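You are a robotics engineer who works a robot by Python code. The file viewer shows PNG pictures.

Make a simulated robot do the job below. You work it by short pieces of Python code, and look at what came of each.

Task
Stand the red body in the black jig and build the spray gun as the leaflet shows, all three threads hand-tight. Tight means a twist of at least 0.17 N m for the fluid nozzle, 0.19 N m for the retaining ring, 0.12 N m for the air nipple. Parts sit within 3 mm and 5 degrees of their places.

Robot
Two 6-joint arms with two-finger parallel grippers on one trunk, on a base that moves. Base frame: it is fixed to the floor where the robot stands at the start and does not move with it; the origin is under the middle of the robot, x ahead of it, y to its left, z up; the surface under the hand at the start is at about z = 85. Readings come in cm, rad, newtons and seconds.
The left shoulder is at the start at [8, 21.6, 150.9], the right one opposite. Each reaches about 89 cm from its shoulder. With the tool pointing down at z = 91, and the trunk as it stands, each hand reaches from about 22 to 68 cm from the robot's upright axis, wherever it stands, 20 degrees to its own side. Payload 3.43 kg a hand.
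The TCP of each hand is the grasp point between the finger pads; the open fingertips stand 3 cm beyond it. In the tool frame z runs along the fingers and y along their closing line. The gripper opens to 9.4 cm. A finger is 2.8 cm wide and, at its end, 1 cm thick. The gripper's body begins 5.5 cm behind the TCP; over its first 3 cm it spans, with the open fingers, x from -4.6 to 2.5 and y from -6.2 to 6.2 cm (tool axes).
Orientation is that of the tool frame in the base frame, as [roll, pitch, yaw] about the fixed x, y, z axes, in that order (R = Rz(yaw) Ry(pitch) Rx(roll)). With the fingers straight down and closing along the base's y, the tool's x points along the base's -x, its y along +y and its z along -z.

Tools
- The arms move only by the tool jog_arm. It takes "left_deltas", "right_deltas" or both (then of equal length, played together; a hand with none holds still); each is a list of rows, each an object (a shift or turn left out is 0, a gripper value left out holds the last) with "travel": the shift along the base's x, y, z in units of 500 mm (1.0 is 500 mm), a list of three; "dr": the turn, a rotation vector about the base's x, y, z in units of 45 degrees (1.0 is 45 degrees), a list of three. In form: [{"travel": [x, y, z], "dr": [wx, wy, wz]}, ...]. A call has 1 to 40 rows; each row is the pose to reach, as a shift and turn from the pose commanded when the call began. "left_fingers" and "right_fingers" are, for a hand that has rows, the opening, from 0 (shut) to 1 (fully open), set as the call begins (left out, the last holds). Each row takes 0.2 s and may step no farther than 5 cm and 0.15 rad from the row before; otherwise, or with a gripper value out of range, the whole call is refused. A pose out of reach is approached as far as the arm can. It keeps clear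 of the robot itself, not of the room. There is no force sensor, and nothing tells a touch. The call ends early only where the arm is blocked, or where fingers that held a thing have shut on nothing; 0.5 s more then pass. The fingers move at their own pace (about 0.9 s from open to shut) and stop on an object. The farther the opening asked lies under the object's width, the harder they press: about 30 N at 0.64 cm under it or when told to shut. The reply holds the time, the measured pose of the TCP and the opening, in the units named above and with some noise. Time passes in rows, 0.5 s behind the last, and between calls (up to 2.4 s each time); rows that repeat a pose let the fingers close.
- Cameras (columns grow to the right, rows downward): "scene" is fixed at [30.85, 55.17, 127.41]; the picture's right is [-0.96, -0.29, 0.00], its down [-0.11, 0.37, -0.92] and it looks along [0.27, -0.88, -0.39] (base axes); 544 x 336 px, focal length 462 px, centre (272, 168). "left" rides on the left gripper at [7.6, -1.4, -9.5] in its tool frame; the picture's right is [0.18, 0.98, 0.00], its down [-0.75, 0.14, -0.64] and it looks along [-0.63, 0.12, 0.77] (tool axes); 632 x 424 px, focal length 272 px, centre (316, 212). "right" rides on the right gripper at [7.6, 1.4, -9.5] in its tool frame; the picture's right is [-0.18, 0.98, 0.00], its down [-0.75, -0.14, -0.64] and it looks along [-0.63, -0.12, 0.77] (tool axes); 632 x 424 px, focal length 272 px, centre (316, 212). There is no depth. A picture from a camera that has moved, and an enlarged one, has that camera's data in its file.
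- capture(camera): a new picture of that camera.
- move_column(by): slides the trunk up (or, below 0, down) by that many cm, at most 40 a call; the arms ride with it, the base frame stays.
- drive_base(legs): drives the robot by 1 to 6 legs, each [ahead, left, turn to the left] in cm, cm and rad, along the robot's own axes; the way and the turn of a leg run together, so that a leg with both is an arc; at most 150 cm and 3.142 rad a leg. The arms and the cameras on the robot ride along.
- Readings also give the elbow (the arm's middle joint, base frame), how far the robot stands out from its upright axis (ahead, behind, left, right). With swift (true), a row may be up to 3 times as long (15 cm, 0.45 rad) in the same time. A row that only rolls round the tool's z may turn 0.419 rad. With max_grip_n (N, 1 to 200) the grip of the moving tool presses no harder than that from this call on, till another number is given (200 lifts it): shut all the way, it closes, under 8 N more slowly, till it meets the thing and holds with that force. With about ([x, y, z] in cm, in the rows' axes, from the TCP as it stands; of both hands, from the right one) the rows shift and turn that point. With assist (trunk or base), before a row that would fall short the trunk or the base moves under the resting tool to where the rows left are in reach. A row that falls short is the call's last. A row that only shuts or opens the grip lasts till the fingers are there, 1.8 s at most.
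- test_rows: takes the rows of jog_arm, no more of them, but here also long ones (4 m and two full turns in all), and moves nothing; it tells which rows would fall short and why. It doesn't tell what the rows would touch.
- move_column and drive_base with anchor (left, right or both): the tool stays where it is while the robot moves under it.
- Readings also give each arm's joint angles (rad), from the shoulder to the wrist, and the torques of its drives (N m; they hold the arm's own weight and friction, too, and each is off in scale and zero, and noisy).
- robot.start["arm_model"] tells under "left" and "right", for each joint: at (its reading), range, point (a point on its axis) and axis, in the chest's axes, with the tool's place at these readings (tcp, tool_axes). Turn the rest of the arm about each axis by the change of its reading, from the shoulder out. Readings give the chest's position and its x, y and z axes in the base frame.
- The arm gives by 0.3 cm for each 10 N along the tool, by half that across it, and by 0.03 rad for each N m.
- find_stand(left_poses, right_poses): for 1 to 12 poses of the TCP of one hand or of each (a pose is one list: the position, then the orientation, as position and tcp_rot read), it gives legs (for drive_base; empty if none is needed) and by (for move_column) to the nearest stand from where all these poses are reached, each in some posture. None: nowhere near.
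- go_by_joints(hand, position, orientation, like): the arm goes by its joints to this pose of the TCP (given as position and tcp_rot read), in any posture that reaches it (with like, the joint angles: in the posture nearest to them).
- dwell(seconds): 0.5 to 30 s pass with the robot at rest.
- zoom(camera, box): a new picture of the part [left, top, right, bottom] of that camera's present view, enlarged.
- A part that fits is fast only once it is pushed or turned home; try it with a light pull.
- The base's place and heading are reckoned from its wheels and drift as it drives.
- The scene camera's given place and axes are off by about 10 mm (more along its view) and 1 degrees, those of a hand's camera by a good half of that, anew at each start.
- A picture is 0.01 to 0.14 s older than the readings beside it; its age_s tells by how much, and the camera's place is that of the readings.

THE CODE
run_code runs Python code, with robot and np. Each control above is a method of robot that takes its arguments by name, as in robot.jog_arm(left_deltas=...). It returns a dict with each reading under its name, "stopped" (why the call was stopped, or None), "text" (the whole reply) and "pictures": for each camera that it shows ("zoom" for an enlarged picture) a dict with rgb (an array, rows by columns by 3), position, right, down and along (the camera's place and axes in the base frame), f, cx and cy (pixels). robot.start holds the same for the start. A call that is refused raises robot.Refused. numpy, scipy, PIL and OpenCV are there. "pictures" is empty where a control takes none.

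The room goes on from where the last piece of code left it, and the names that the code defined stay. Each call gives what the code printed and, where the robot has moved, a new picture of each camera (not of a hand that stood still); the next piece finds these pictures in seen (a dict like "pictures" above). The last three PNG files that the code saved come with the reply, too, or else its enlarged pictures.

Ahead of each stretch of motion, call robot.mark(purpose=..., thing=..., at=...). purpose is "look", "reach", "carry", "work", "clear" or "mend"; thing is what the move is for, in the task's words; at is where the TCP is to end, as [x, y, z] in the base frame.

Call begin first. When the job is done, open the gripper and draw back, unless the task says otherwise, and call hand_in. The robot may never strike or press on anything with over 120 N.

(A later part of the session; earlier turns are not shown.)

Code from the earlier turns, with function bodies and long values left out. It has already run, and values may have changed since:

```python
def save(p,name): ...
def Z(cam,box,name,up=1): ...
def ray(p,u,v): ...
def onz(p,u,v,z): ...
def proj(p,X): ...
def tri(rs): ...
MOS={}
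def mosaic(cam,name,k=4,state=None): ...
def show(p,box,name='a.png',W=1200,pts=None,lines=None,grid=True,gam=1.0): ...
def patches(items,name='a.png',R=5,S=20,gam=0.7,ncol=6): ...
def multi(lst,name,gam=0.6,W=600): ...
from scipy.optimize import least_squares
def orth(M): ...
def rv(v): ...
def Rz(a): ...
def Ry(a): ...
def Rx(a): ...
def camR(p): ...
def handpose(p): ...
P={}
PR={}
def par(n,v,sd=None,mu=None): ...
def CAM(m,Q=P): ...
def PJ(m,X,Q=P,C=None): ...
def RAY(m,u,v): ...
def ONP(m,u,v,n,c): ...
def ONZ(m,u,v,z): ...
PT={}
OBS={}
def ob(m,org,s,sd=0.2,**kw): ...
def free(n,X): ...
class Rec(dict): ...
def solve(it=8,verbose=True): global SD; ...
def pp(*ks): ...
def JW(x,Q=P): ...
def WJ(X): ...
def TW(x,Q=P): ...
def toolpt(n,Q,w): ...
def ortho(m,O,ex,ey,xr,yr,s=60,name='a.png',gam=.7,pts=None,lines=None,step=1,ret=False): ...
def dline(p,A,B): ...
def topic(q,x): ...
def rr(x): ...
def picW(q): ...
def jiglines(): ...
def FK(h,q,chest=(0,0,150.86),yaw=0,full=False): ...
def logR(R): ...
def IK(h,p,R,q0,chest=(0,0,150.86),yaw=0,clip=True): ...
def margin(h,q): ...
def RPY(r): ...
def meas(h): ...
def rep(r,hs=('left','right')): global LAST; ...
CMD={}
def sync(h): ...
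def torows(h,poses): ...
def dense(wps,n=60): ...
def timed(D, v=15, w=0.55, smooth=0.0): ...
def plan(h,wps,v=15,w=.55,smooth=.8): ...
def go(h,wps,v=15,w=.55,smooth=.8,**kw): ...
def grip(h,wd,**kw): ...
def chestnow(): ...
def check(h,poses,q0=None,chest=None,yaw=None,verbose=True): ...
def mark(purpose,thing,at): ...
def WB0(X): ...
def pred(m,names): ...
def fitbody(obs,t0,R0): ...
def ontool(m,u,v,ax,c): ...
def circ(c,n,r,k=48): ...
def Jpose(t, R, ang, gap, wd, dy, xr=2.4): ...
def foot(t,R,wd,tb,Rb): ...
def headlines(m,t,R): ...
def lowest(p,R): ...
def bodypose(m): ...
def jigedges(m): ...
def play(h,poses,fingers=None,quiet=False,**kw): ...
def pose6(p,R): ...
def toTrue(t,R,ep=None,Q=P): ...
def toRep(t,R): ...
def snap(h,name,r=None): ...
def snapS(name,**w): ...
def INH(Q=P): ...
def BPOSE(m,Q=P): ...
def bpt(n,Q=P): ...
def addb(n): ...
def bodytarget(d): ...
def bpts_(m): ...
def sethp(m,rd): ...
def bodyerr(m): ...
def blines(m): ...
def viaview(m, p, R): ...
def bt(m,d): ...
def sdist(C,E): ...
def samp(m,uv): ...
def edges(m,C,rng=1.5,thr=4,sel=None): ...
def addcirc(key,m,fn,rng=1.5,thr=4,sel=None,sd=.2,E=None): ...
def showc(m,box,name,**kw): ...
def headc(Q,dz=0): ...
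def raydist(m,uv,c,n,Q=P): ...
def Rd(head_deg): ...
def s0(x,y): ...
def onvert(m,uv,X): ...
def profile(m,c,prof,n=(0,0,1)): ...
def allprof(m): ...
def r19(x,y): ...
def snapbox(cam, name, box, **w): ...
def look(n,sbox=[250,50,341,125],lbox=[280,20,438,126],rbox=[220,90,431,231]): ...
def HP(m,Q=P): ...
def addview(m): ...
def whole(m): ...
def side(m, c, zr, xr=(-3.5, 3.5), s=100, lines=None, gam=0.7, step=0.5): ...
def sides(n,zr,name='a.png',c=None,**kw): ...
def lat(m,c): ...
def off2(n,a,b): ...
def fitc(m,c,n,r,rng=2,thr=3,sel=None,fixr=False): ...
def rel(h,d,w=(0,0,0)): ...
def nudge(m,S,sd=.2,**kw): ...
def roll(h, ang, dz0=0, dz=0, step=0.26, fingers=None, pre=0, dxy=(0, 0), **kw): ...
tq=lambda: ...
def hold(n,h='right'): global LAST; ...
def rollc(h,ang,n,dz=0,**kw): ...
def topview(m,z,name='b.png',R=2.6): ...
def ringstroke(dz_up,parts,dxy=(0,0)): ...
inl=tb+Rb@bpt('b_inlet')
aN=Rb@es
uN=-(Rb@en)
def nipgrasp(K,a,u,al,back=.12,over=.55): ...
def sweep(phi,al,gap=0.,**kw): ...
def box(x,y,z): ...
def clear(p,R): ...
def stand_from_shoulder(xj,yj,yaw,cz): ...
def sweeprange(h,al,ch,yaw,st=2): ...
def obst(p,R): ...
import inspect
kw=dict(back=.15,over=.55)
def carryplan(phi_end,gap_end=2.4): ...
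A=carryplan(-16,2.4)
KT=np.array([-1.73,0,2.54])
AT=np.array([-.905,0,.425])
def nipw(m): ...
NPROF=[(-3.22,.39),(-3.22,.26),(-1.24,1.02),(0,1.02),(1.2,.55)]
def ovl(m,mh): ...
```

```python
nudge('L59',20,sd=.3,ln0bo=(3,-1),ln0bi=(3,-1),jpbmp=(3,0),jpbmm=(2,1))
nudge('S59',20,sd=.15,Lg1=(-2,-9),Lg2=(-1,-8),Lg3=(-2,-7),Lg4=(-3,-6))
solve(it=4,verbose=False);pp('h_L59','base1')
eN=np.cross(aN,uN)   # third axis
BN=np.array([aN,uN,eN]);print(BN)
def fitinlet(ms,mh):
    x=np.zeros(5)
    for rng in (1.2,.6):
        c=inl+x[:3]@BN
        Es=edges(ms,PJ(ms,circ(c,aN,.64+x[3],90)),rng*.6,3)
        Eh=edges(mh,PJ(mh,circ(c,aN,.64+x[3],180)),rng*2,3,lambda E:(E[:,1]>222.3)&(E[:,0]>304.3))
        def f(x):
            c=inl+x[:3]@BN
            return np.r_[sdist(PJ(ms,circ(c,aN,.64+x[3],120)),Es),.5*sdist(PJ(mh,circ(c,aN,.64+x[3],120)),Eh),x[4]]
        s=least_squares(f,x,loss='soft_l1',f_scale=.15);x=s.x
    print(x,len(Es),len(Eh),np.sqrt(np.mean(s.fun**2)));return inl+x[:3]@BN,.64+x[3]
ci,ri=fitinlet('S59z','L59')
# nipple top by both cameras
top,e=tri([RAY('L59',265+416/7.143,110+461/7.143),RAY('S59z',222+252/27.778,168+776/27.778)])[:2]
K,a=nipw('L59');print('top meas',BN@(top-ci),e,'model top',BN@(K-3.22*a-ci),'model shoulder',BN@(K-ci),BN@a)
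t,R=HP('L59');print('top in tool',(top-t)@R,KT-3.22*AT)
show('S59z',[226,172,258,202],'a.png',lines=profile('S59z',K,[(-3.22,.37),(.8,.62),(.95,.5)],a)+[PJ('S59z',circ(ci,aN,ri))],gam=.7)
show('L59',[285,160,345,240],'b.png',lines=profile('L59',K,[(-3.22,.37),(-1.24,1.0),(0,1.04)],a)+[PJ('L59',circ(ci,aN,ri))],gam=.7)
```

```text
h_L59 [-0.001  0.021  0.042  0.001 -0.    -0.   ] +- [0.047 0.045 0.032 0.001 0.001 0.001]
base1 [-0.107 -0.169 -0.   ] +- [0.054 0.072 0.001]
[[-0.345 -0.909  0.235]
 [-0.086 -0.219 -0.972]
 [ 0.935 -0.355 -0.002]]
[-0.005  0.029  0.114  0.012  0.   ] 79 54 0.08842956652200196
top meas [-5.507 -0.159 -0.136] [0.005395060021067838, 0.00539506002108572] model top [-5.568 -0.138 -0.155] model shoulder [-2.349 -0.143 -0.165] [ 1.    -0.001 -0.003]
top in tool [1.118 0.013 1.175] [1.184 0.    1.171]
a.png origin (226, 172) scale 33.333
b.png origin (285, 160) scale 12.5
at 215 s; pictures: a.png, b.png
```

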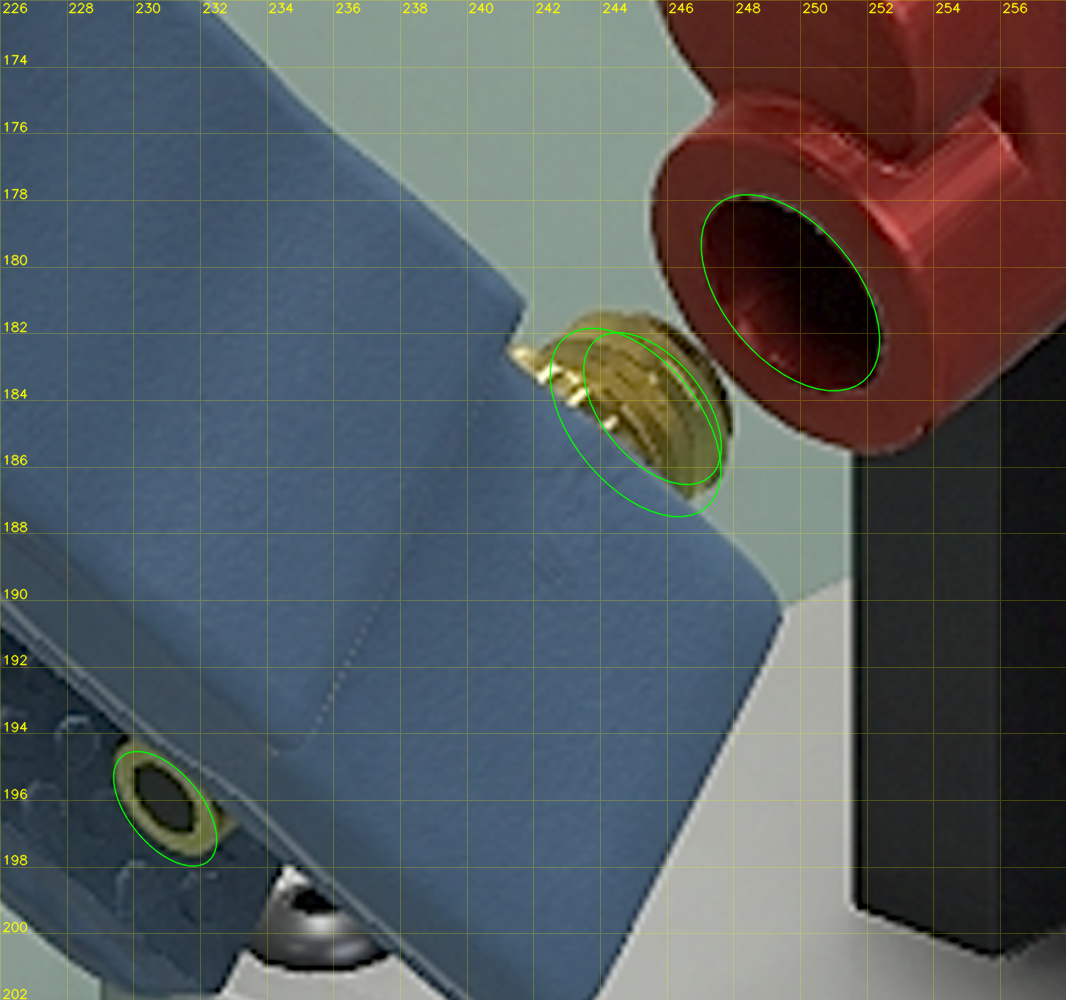

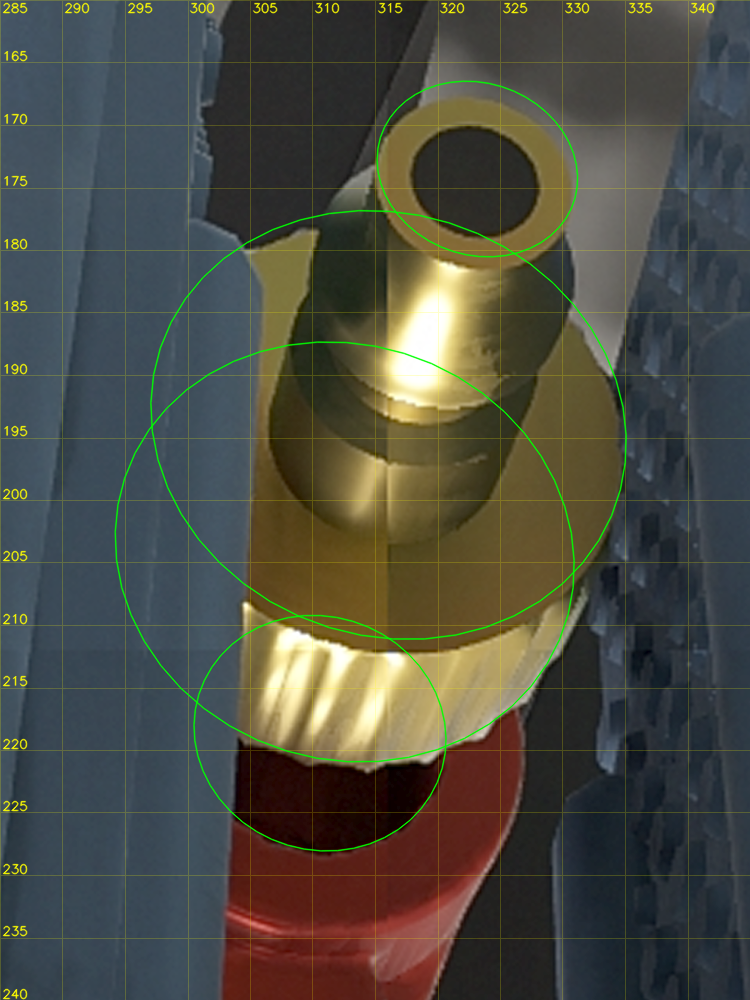

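```python
KT=KT+np.array([-.06,.013,.004]);inl0=inl.copy();inl=ci.copy()
def sw(phi,gap):
    p,R=sweep(phi,65,gap);return inl-gap*aN-R@KT,R
K,a=nipw('L59');print(BN@(K-inl))
tgt=viaview('L59',*sw(-17,1.22))
print(tgt[0]-CMD['left'][0])
mark('carry','air nipple',tgt[0])
go('left',[tgt],v=3)
snap('left','L60');snapbox('scene','S60',[182,158,272,214],L='L60')
K,a=nipw('L60');print(BN@(K-inl),BN@a)
NP2=[(-3.22,.36),(.85,.62),(1.0,.5)]
show('S60',[228,170,260,200],'a.png',lines=profile('S60',K,NP2,a)+[PJ('S60',circ(inl,aN,ri))],gam=.7)
show('L60',[285,140,345,240],'b.png',lines=profile('L60',K,[(-3.22,.36),(-1.24,1.0),(0,1.04)],a)+[PJ('L60',circ(inl,aN,ri))]+jigedges('L60')[:1],gam=.7)
patches(pred('L60',['jpbmm','jpbmp','ln0bo','ln0bi'])+pred('S60',['Lg1','Lg2','Lg3','Lg4']),'c.png',R=5,S=20,ncol=4)
```

```text
[-2.293 -0.16  -0.147]
[-0.228 -1.073  0.1  ]
t 215.7 stopped: None chest [-2.15, -17.64, 143.35]
  left [60.16, -14.73, 92.48] [-2.777, 0.653, 1.367] w 1.94 q [0.29, 0.721, 0.0, 0.623, 0.565, -1.819, -1.815] tq [0.76, 20.39, -0.25, 5.0, 0.78, -0.62, 0.07]
  TEXT ["left joints allow a turn about the tool's z of: [1.047, -4.712]"]
[-1.347  0.026  0.135] [1.    0.001 0.002]
a.png origin (228, 170) scale 33.333
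b.png origin (285, 140) scale 10.0
at 216 s; pictures: scene, left, a.png, b.png, c.png
```

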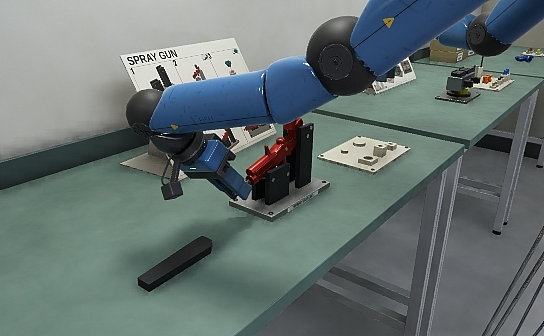

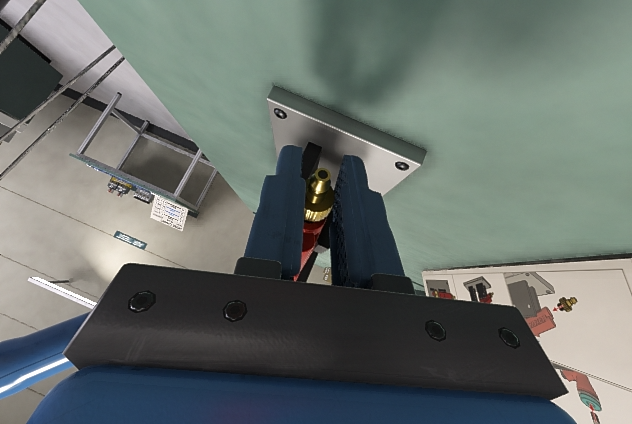

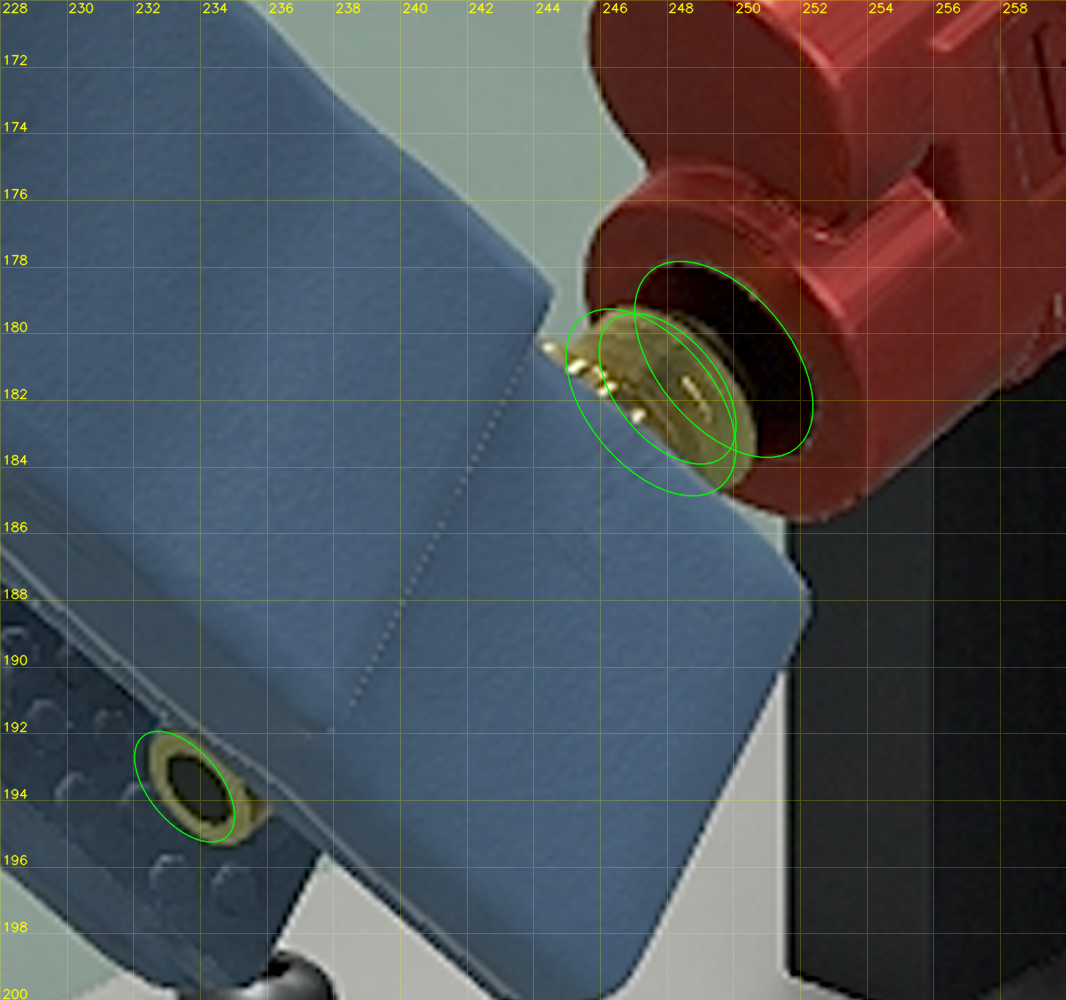

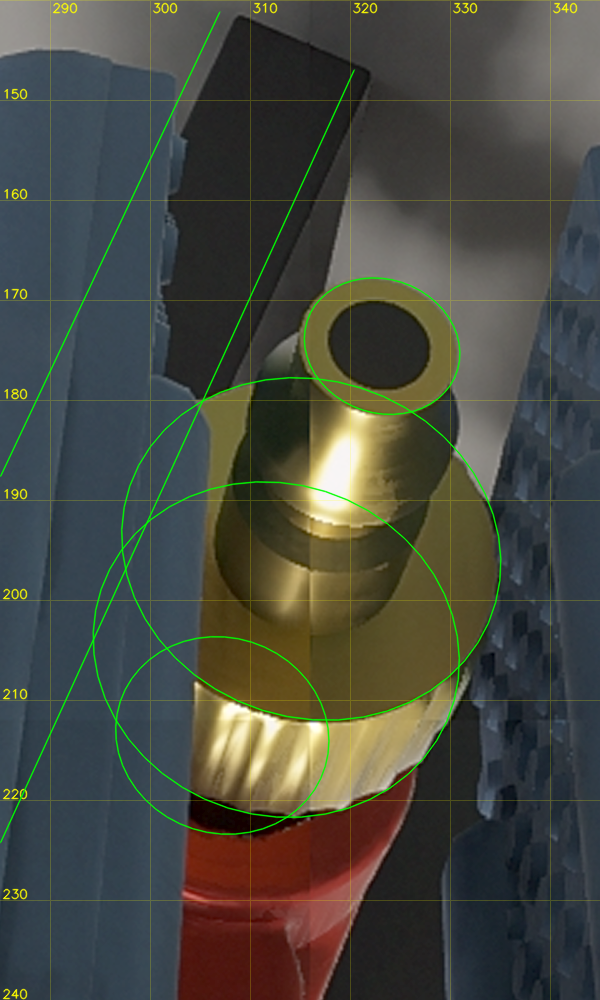

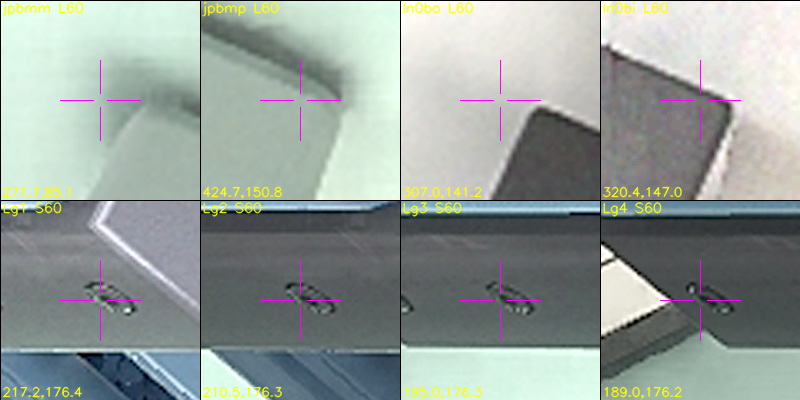

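```python
def fithand(mh,ms):
    keys=[q for q in OBS if q[0] in (mh,ms)];k='h_'+mh
    def f(x):
        P[k][:]=x;return np.concatenate([(PJ(q[0],PT[q[1]](P,q[0]))-OBS[q][0])/OBS[q][1] for q in keys]+[x/PR[k][1]])
    s=least_squares(f,P[k].copy(),x_scale=PR[k][1],loss='soft_l1',f_scale=2);P[k][:]=s.x
    K,a=nipw(mh);print(mh,'h',s.x,'rms',np.sqrt(np.mean(s.fun**2)).round(2),'shoulder',BN@(K-inl),'axis',BN@a)
nudge('L60',20,sd=.3,ln0bo=(35,4),ln0bi=(36,4),jpbmp=(44,1),jpbmm=(42,4))
nudge('S60',20,sd=.15,Lg1=(10,-2),Lg2=(10,-2),Lg3=(11,-2),Lg4=(10,-2))
fithand('L60','S60')
top,e=tri([RAY('L60',285+379/10,140+345/10),RAY('S60',228+200/33.333,170+788/33.333)])[:2];print(BN@(top-inl),e)
K,a=nipw('L60')
show('S60',[228,170,260,200],'a.png',lines=profile('S60',K,NP2,a)+[PJ('S60',circ(inl,aN,ri))],gam=.7)
show('L60',[290,195,340,240],'b.png',lines=profile('L60',K,[(0,1.04)],a)+[PJ('L60',circ(inl,aN,ri))],gam=.7)
```

```text
L60 h [-0.12   0.041  0.048  0.    -0.    -0.   ] rms 0.35 shoulder [-1.332 -0.019  0.007] axis [1.    0.001 0.001]
[-4.582 -0.037 -0.013] [0.008681806979051717, 0.008681806979049241]
a.png origin (228, 170) scale 33.333
b.png origin (290, 195) scale 22.222
at 216 s; pictures: a.png, b.png
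```

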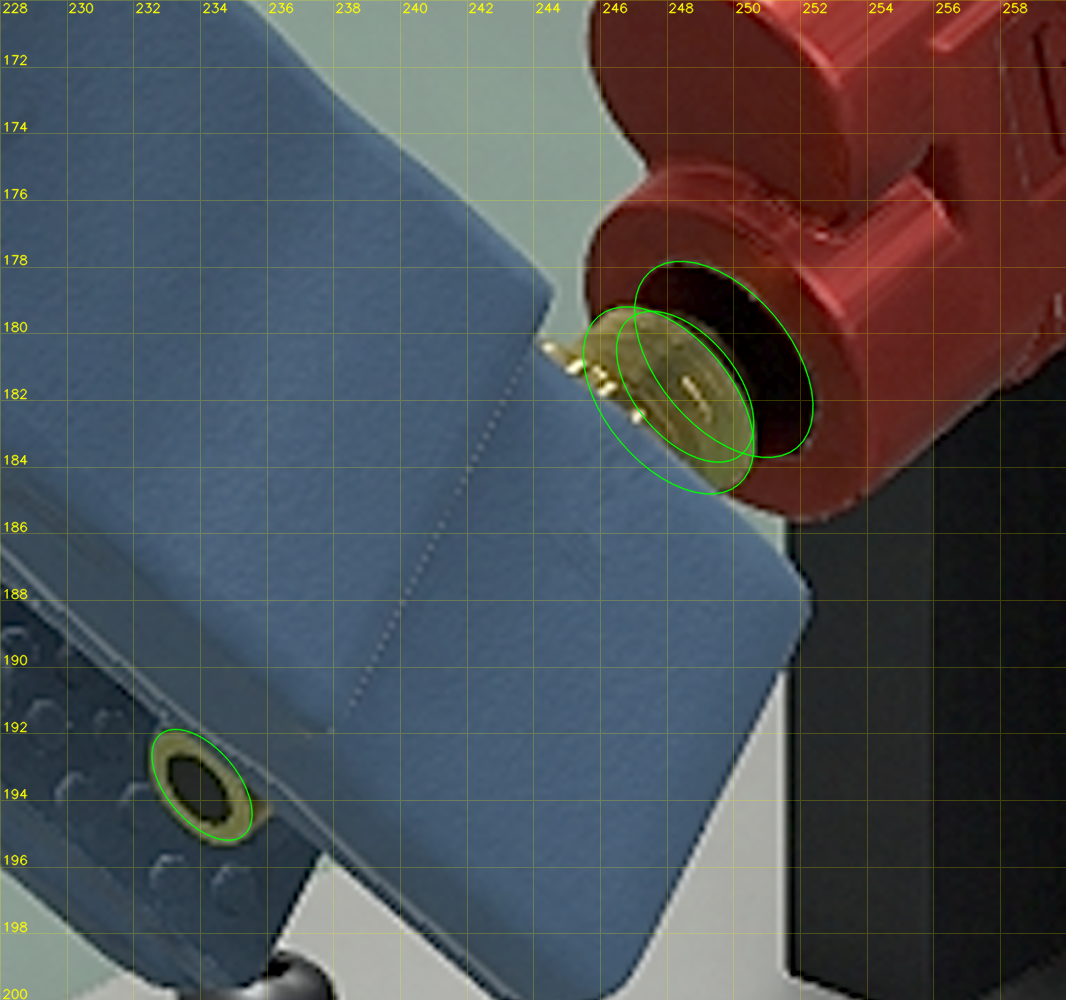

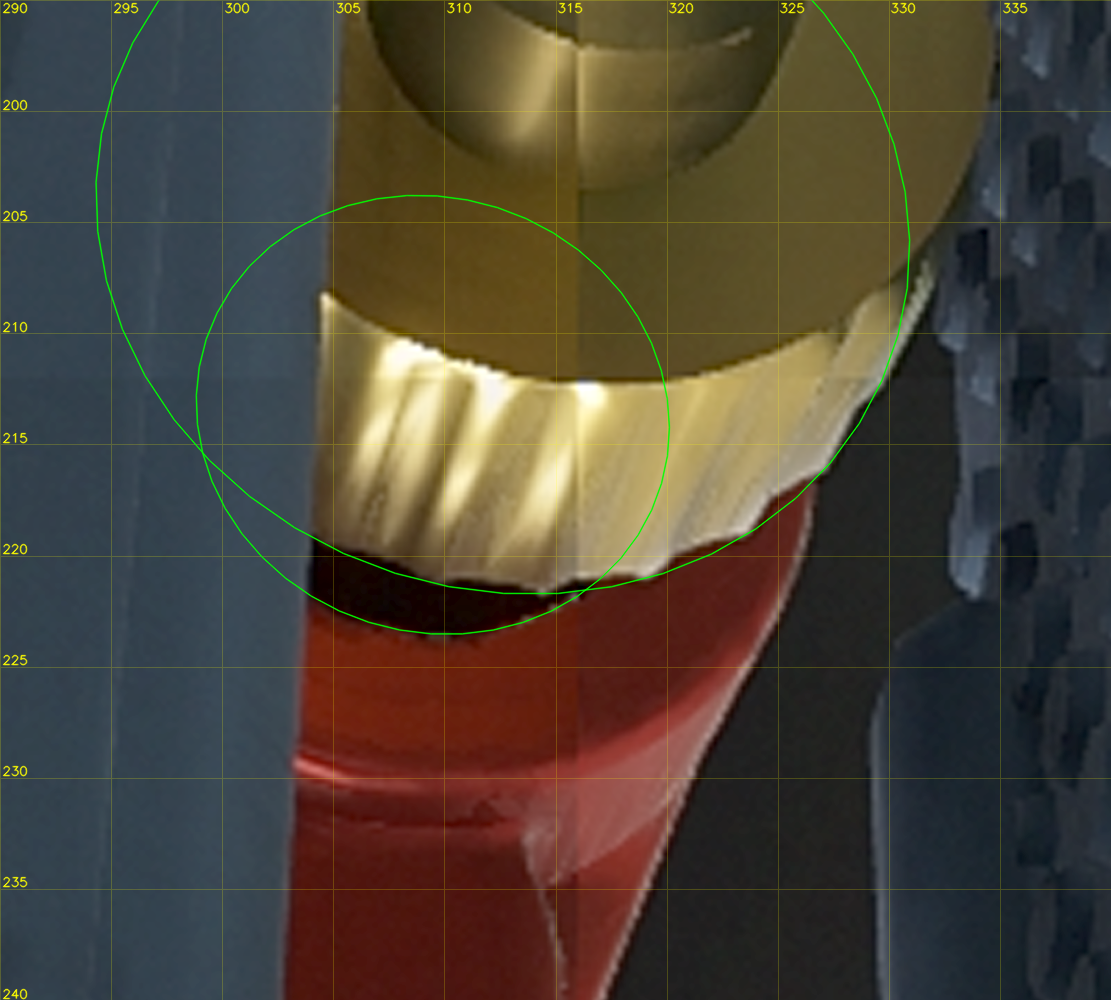

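```python
def lookN(n,sb=[182,158,272,214],files=True):
    snap('left','L%s'%n);snapbox('scene','S%s'%n,sb,L='L%s'%n);snapbox('scene','G%s'%n,[225,120,315,200],L='L%s'%n)
tgt=viaview('L60',*sw(-18,.36))
mark('carry','air nipple',tgt[0])
go('left',[tgt],v=1.5)
lookN(61)
K,a=nipw('L61');print(BN@(K-inl),BN@a)
show('S61',[228,166,264,200],'a.png',lines=profile('S61',K,[(-3.22,.36),(0,1.04)],a)+[PJ('S61',circ(inl,aN,ri))],gam=.7)
show('L61',[285,130,345,240],'b.png',lines=profile('L61',K,[(-3.22,.36),(-1.24,1.0),(0,1.04)],a)+jigedges('L61')[:1],gam=.7)
patches(pred('L61',['jpbmm','jpbmp','ln0bo','ln0bi'])+pred('S61',['Lg1','Lg2','Lg3','Lg4'])+pred('G61',['b_tip','b_hole'])+pred('S59',['b_tip','b_hole']),'c.png',R=5,S=20,ncol=4)
```

```text
t 217.2 stopped: None chest [-2.23, -17.46, 143.37]
  left [59.88, -15.49, 92.5] [-2.747, 0.646, 1.371] w 1.95 q [0.269, 0.742, 0.0, 0.581, 0.559, -1.817, -1.803] tq [-0.44, 20.78, -0.29, 5.26, 1.21, -0.45, 0.2]
  TEXT ["left joints allow a turn about the tool's z of: [1.222, -4.712]"]
[-0.543  0.169  0.04 ] [ 1.     0.003 -0.005]
a.png origin (228, 166) scale 29.412
b.png origin (285, 130) scale 9.091
at 217 s; pictures: scene, left, a.png, b.png, c.png
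```

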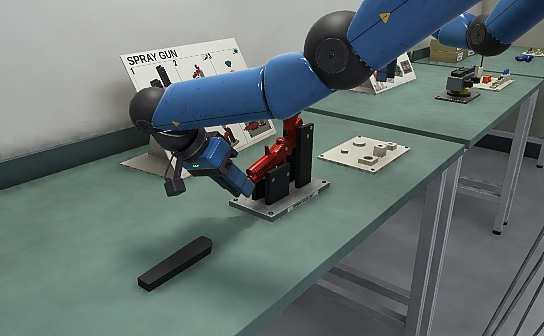

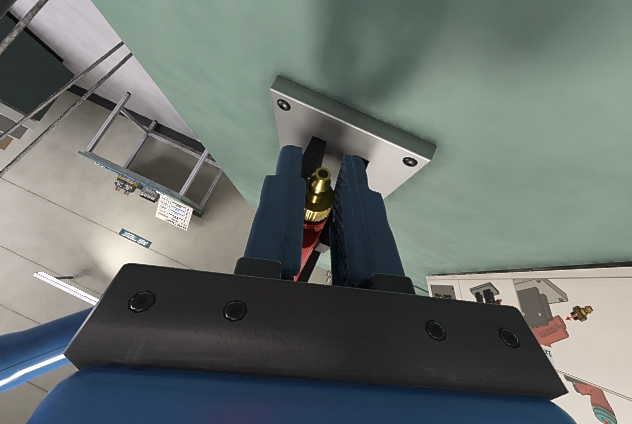

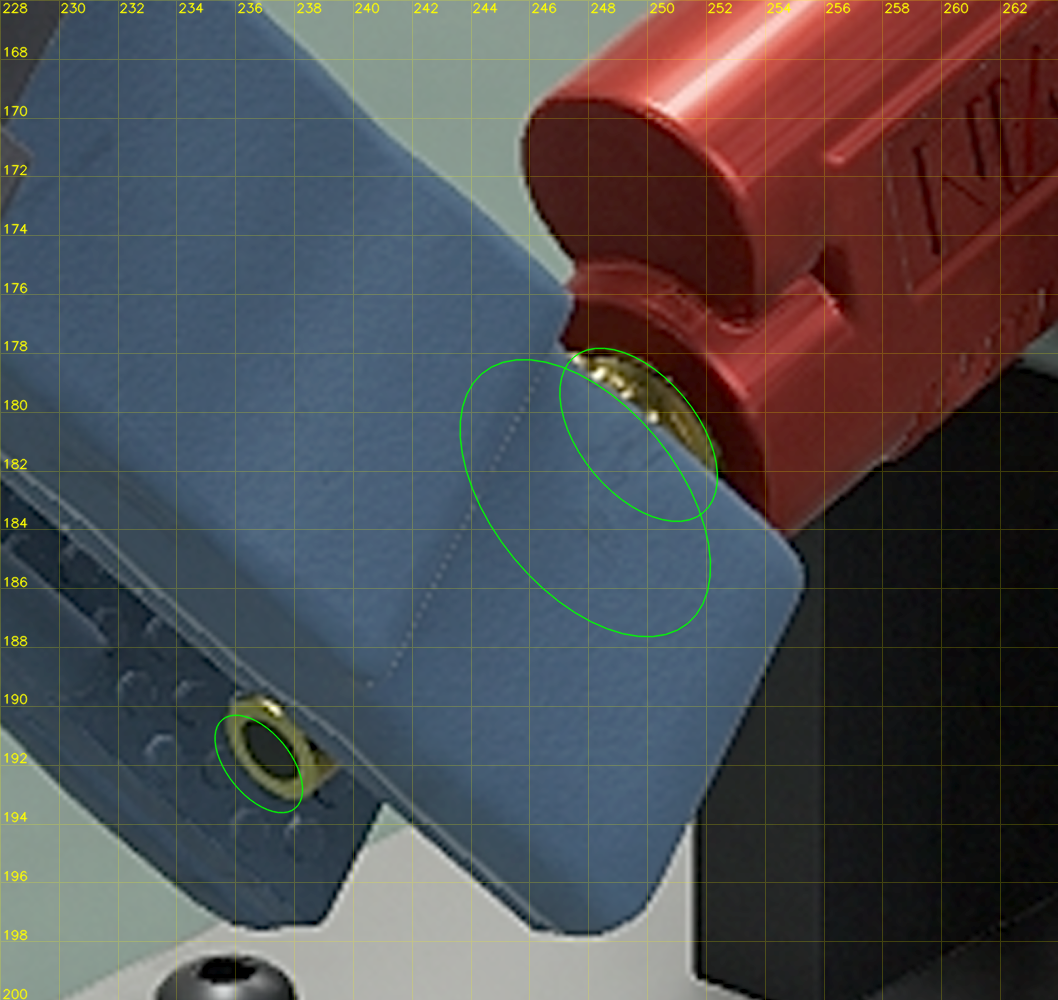

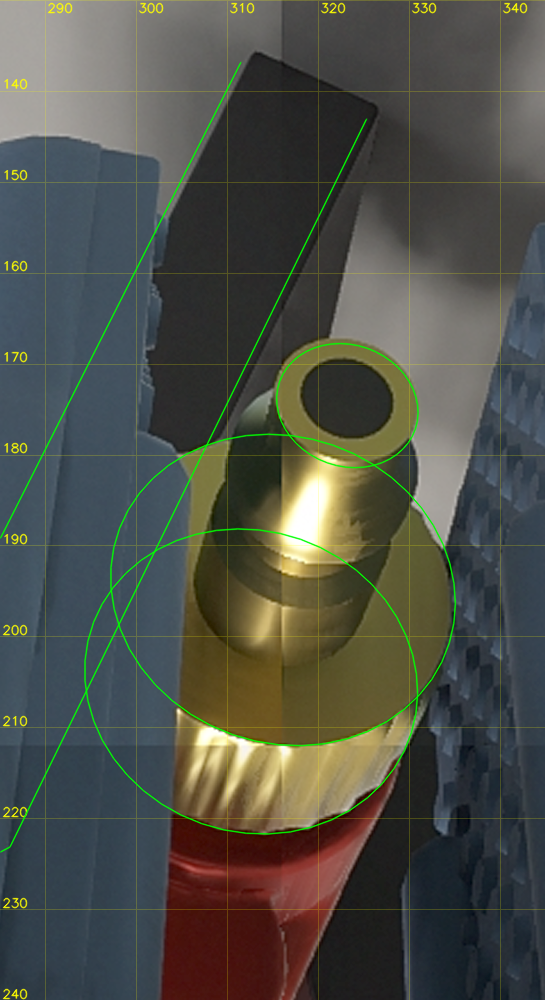

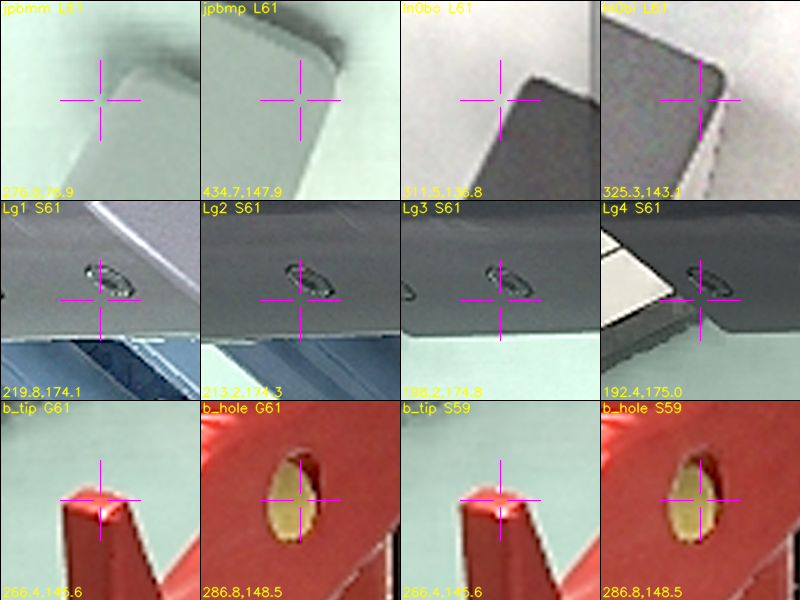

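```python
nudge('L61',20,sd=.3,ln0bo=(26,-27),ln0bi=(28,-28),jpbmp=(40,-34),jpbmm=(30,-37))
nudge('S61',20,sd=.15,Lg1=(9,-19),Lg2=(9,-19),Lg3=(9,-18),Lg4=(9,-18))
fithand('L61','S61')
top,e=tri([RAY('L61',285+347/9.091,130+398/9.091),RAY('S61',228+272/29.412,166+750/29.412)])[:2];print(BN@(top-inl),e)
t,R=HP('L61');print((top-t)@R,KT-3.22*AT)
for m in('L59','L60','L61'):
    t,R=HP(m);c,Rc=toTrue(*MOS[m]['cmd']);print(m,'actual-cmd at shoulder',BN@(t+R@KT-c-Rc@KT),BN@logR(R@Rc.T))
```

```text
L61 h [-0.068 -0.043  0.138  0.001 -0.    -0.   ] rms 0.58 shoulder [-0.451  0.054 -0.01 ] axis [ 1.     0.004 -0.005]
[-3.687  0.072 -0.012] [0.00551863512306912, 0.0055186351230664355]
[1.155 0.005 1.2  ] [1.124 0.013 1.175]
L59 actual-cmd at shoulder [ 0.075 -0.143 -0.049] [ 0.     0.002 -0.004]
L60 actual-cmd at shoulder [-0.037 -0.162 -0.041] [ 0.006  0.    -0.006]
L61 actual-cmd at shoulder [-0.128 -0.108 -0.051] [-0.     0.004 -0.005]
at 217 s; pictures: none, as the robot has not moved
```

```python
OFFN={-18:np.array([0,.12,.045]),64:np.array([0,.10,.045])}
def cmdN(phi,gap):
    s=np.clip((phi+18)/82,0,1);o=OFFN[-18]*(1-s)+OFFN[64]*s
    p,R=sw(phi,gap);return toRep(p+o@BN,R)
def arc(p0,g0,p1,g1,w=.5):
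    D=[cmdN(p0+(p1-p0)*s,g0+(g1-g0)*s) for s in np.linspace(0,1,121)]
    c,Rc=CMD['left'];dp=c-D[0][0];dw=logR(Rc@D[0][1].T);assert np.linalg.norm(dp)<.35 and np.linalg.norm(dw)<.02,(dp,dw)
    D=[(p+dp*f,rv(dw*f)@R) for (p,R),f in zip(D,np.clip(1-np.linspace(0,3,121),0,1))]
    return timed(D,15,w)
A=arc(-18,.30,64,.26,.5);check('left',A)
mark('work','air nipple',A[-1][0])
play('left',A)
lookN(62,[215,150,305,215])
K,a=nipw('L62');print(BN@(K-inl),BN@a)
show('S62',[225,160,275,205],'a.png',lines=profile('S62',K,[(-3.22,.36),(0,1.04)],a)+[PJ('S62',circ(inl,aN,ri))],gam=.7)
show('L62',[200,100,420,290],'b.png',lines=profile('L62',K,[(-3.22,.36),(-1.24,1.0),(0,1.04)],a),gam=.7)
patches(pred('L62',['jpbmm','jpbmp','ln0bo','ln1bo','tn0bo','tn1bo'])+pred('G62',['b_tip','b_hole']),'c.png',R=5,S=20,ncol=4)
```

```text
rows 17 max err 0.0 min margin 0.18 max step 0.16 end [ 0.386 -0.032  0.     1.424  1.337 -0.914 -2.719]
t 220.8 stopped: None chest [-2.2, -17.5, 143.37]
  left [58.08, -15.06, 91.8] [1.886, 0.411, 0.781] w 1.95 q [0.393, -0.035, 0.0, 1.429, 1.34, -0.92, -2.717] tq [-0.56, 10.25, -0.17, 7.49, 1.34, -0.62, -0.1]
  TEXT ["left joints allow a turn about the tool's z of: [0.175, -5.585]"]
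[-0.405  0.056  0.061] [ 1.    -0.005  0.002]
a.png origin (225, 160) scale 22.222
b.png origin (200, 100) scale 5.263
at 221 s; pictures: scene, left, a.png, b.png, c.png
```

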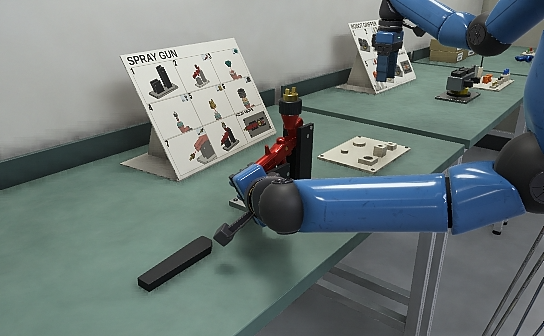

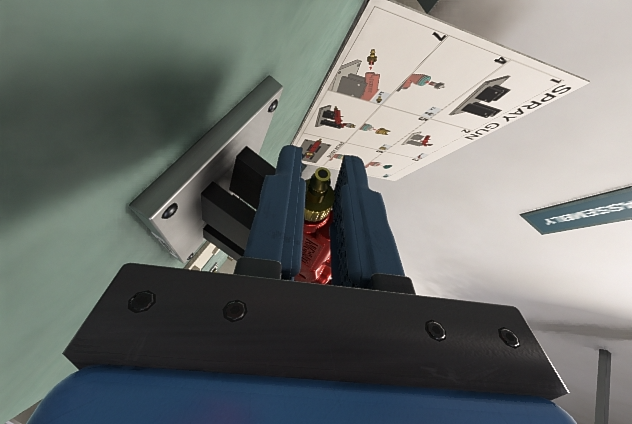

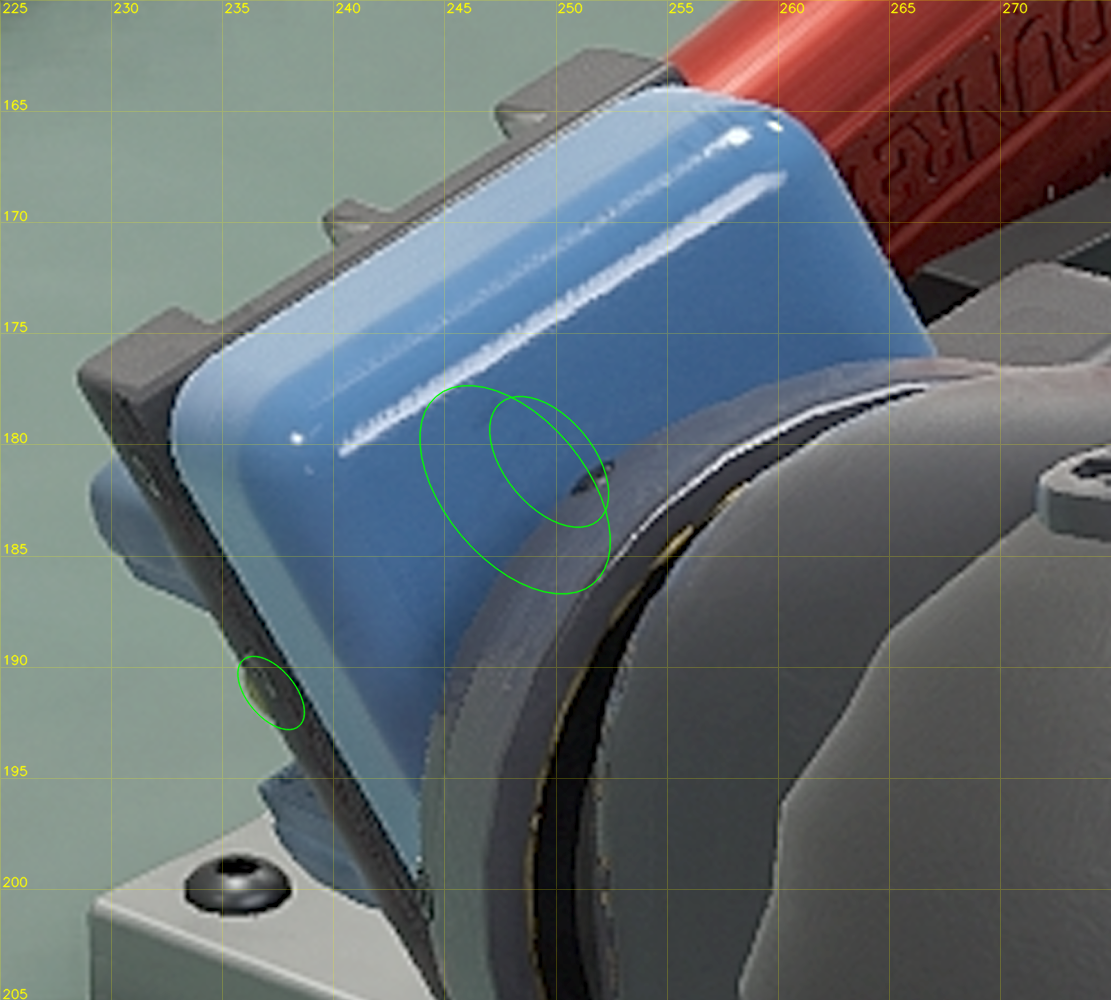

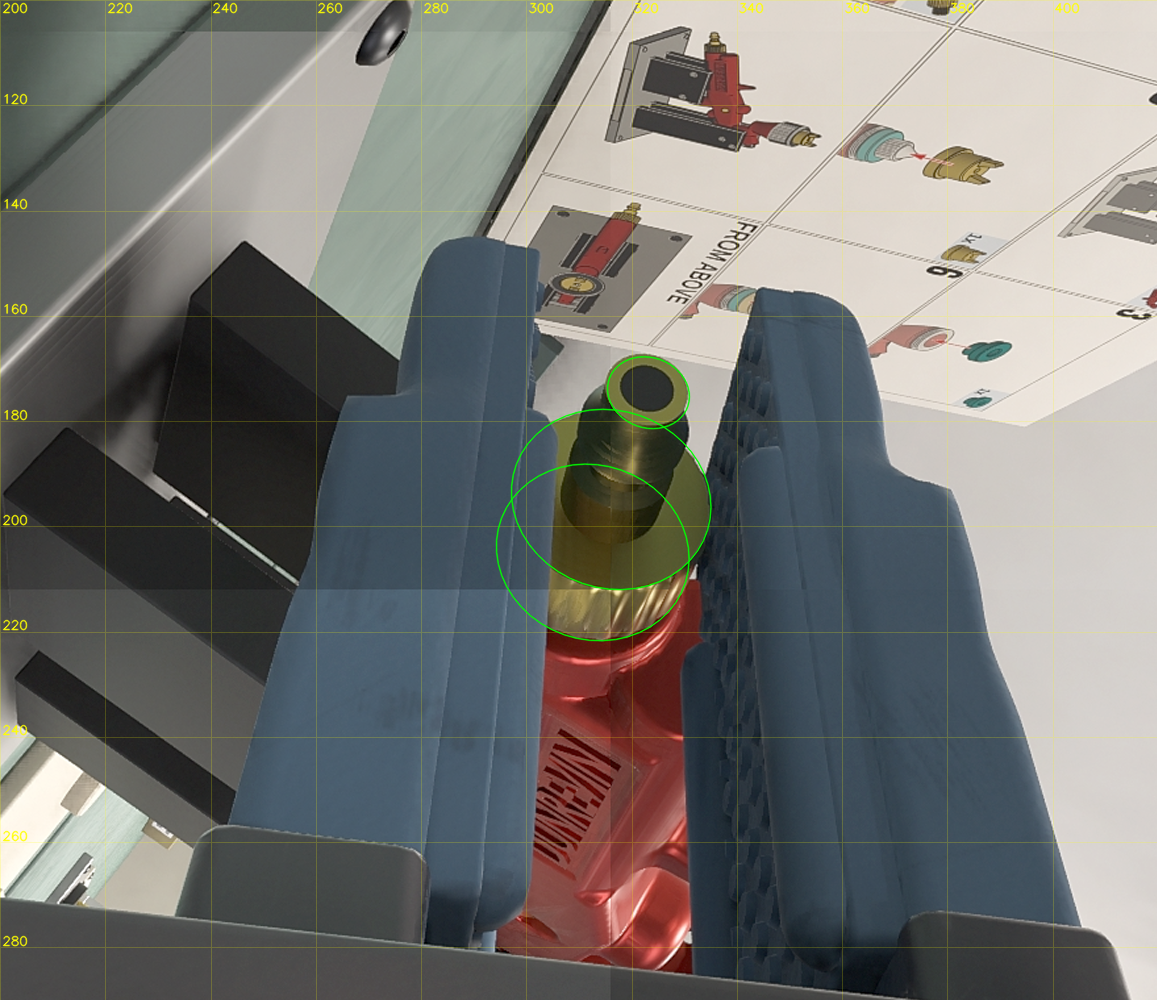

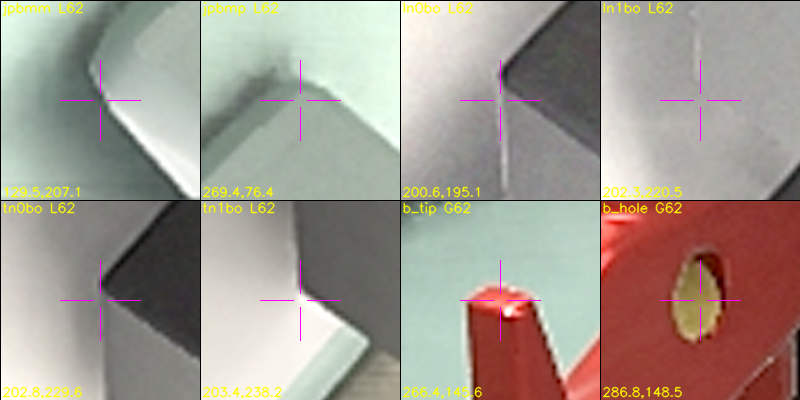

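```python
tgt=cmdN(64,.60);mark('work','air nipple',tgt[0])
go('left',[tgt],v=1.5)
lookN(63,[215,150,305,215])
K,a=nipw('L63');print(BN@(K-inl),BN@a)
multi([('L62',[295,195,340,265]),('L63',[295,195,340,265])],'a.png')
patches(pred('L62',['ln0bo','ln0bi','lf0bo','tn0bo'])+pred('G62',['b_tip','b_hole'])+pred('L63',['ln0bo','ln0bi','lf0bo','tn0bo'])+pred('G63',['b_tip','b_hole']),'c.png',R=5,S=20,ncol=6)
```

```text
t 221.5 stopped: None chest [-2.15, -17.75, 143.37]
  left [58.0, -15.05, 91.91] [1.887, 0.411, 0.776] w 1.95 q [0.398, -0.03, 0.0, 1.422, 1.342, -0.93, -2.723] tq [1.8, 10.9, -0.21, 6.57, 0.94, 0.45, -0.07]
  TEXT ["left joints allow a turn about the tool's z of: [0.175, -5.585]"]
[-0.428  0.037 -0.011] [ 1.    -0.005 -0.003]
t.png origin (295, 195) scale 13.333
t.png origin (295, 195) scale 13.333
at 222 s; pictures: scene, a.png, c.png
```

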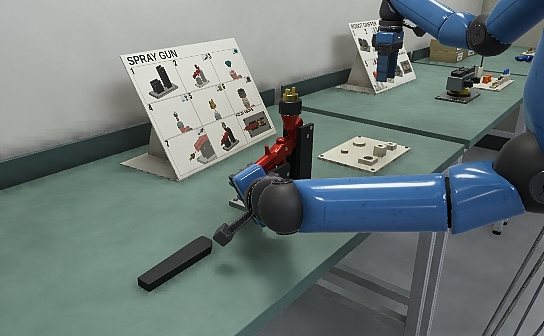

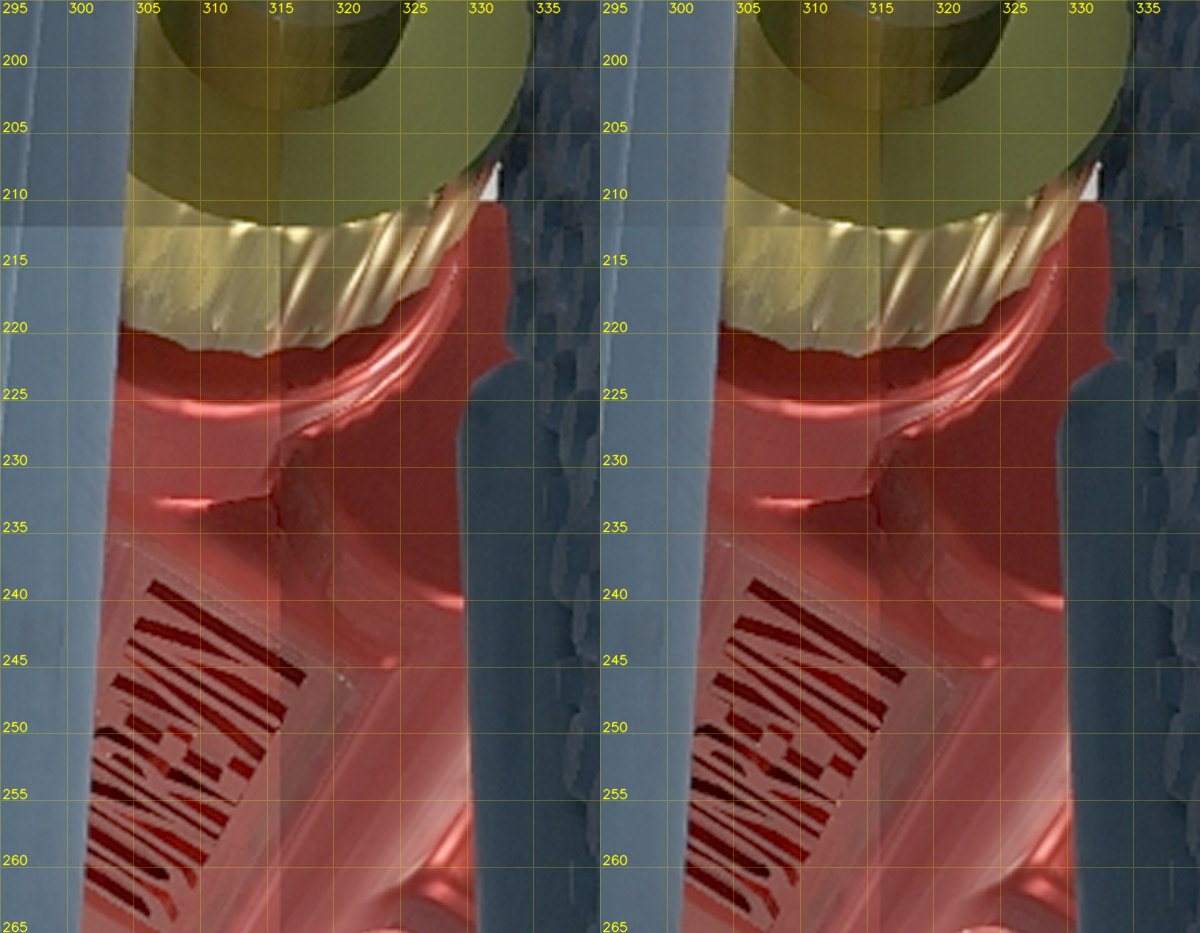

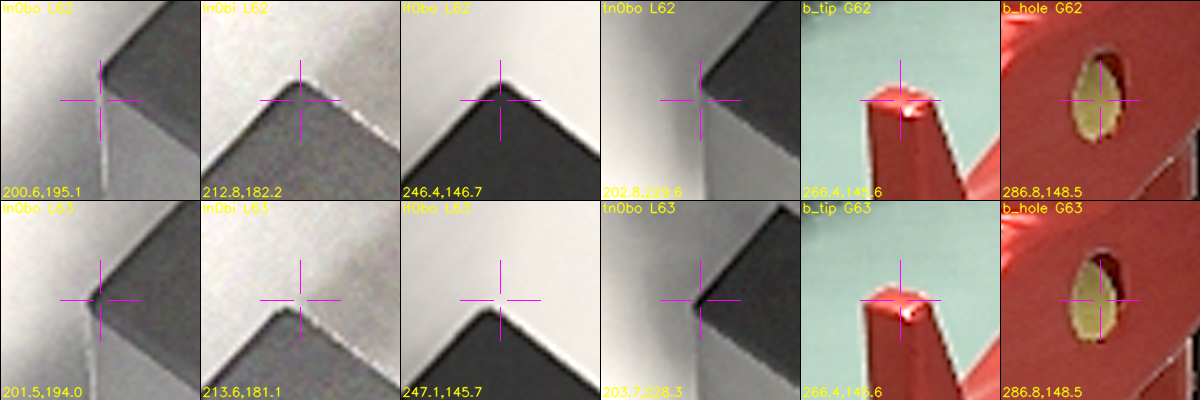

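```python
A=[CMD['left']]+arc(64,.60,-18,.42,.62);check('left',A)
mark('reach','air nipple',A[-1][0])
play('left',A,fingers=3.0)
lookN(64)
K,a=nipw('L64');print(BN@(K-inl),BN@a)
show('S64',[225,164,265,202],'a.png',lines=profile('S64',K,[(-3.22,.36),(0,1.04)],a)+[PJ('S64',circ(inl,aN,ri))],gam=.7)
show('L64',[275,130,355,240],'b.png',lines=profile('L64',K,[(-3.22,.36),(-1.24,1.0),(0,1.04)],a)+jigedges('L64')[:1],gam=.7)
patches(pred('L64',['jpbmm','jpbmp','ln0bo','ln0bi'])+pred('S64',['Lg1','Lg2','Lg3','Lg4'])+pred('G64',['b_tip','b_hole'])+pred('S59',['b_tip','b_hole']),'c.png',R=5,S=20,ncol=4)
```

```text
rows 16 max err 0.0 min margin 0.18 max step 0.17 end [ 0.275  0.735  0.     0.591  0.561 -1.816 -1.805]
t 225.5 stopped: None chest [-2.15, -17.74, 143.37]
  left [59.91, -15.48, 92.75] [-2.755, 0.649, 1.378] w 3.05 q [0.272, 0.721, 0.0, 0.627, 0.569, -1.829, -1.791] tq [0.61, 20.08, -0.16, 5.08, 0.56, -0.61, 0.11]
  TEXT ["left joints allow a turn about the tool's z of: [1.222, -4.712]"]
[-0.399  0.031  0.059] [1.    0.002 0.003]
a.png origin (225, 164) scale 26.316
b.png origin (275, 130) scale 9.091
at 226 s; pictures: scene, left, a.png, b.png, c.png
```

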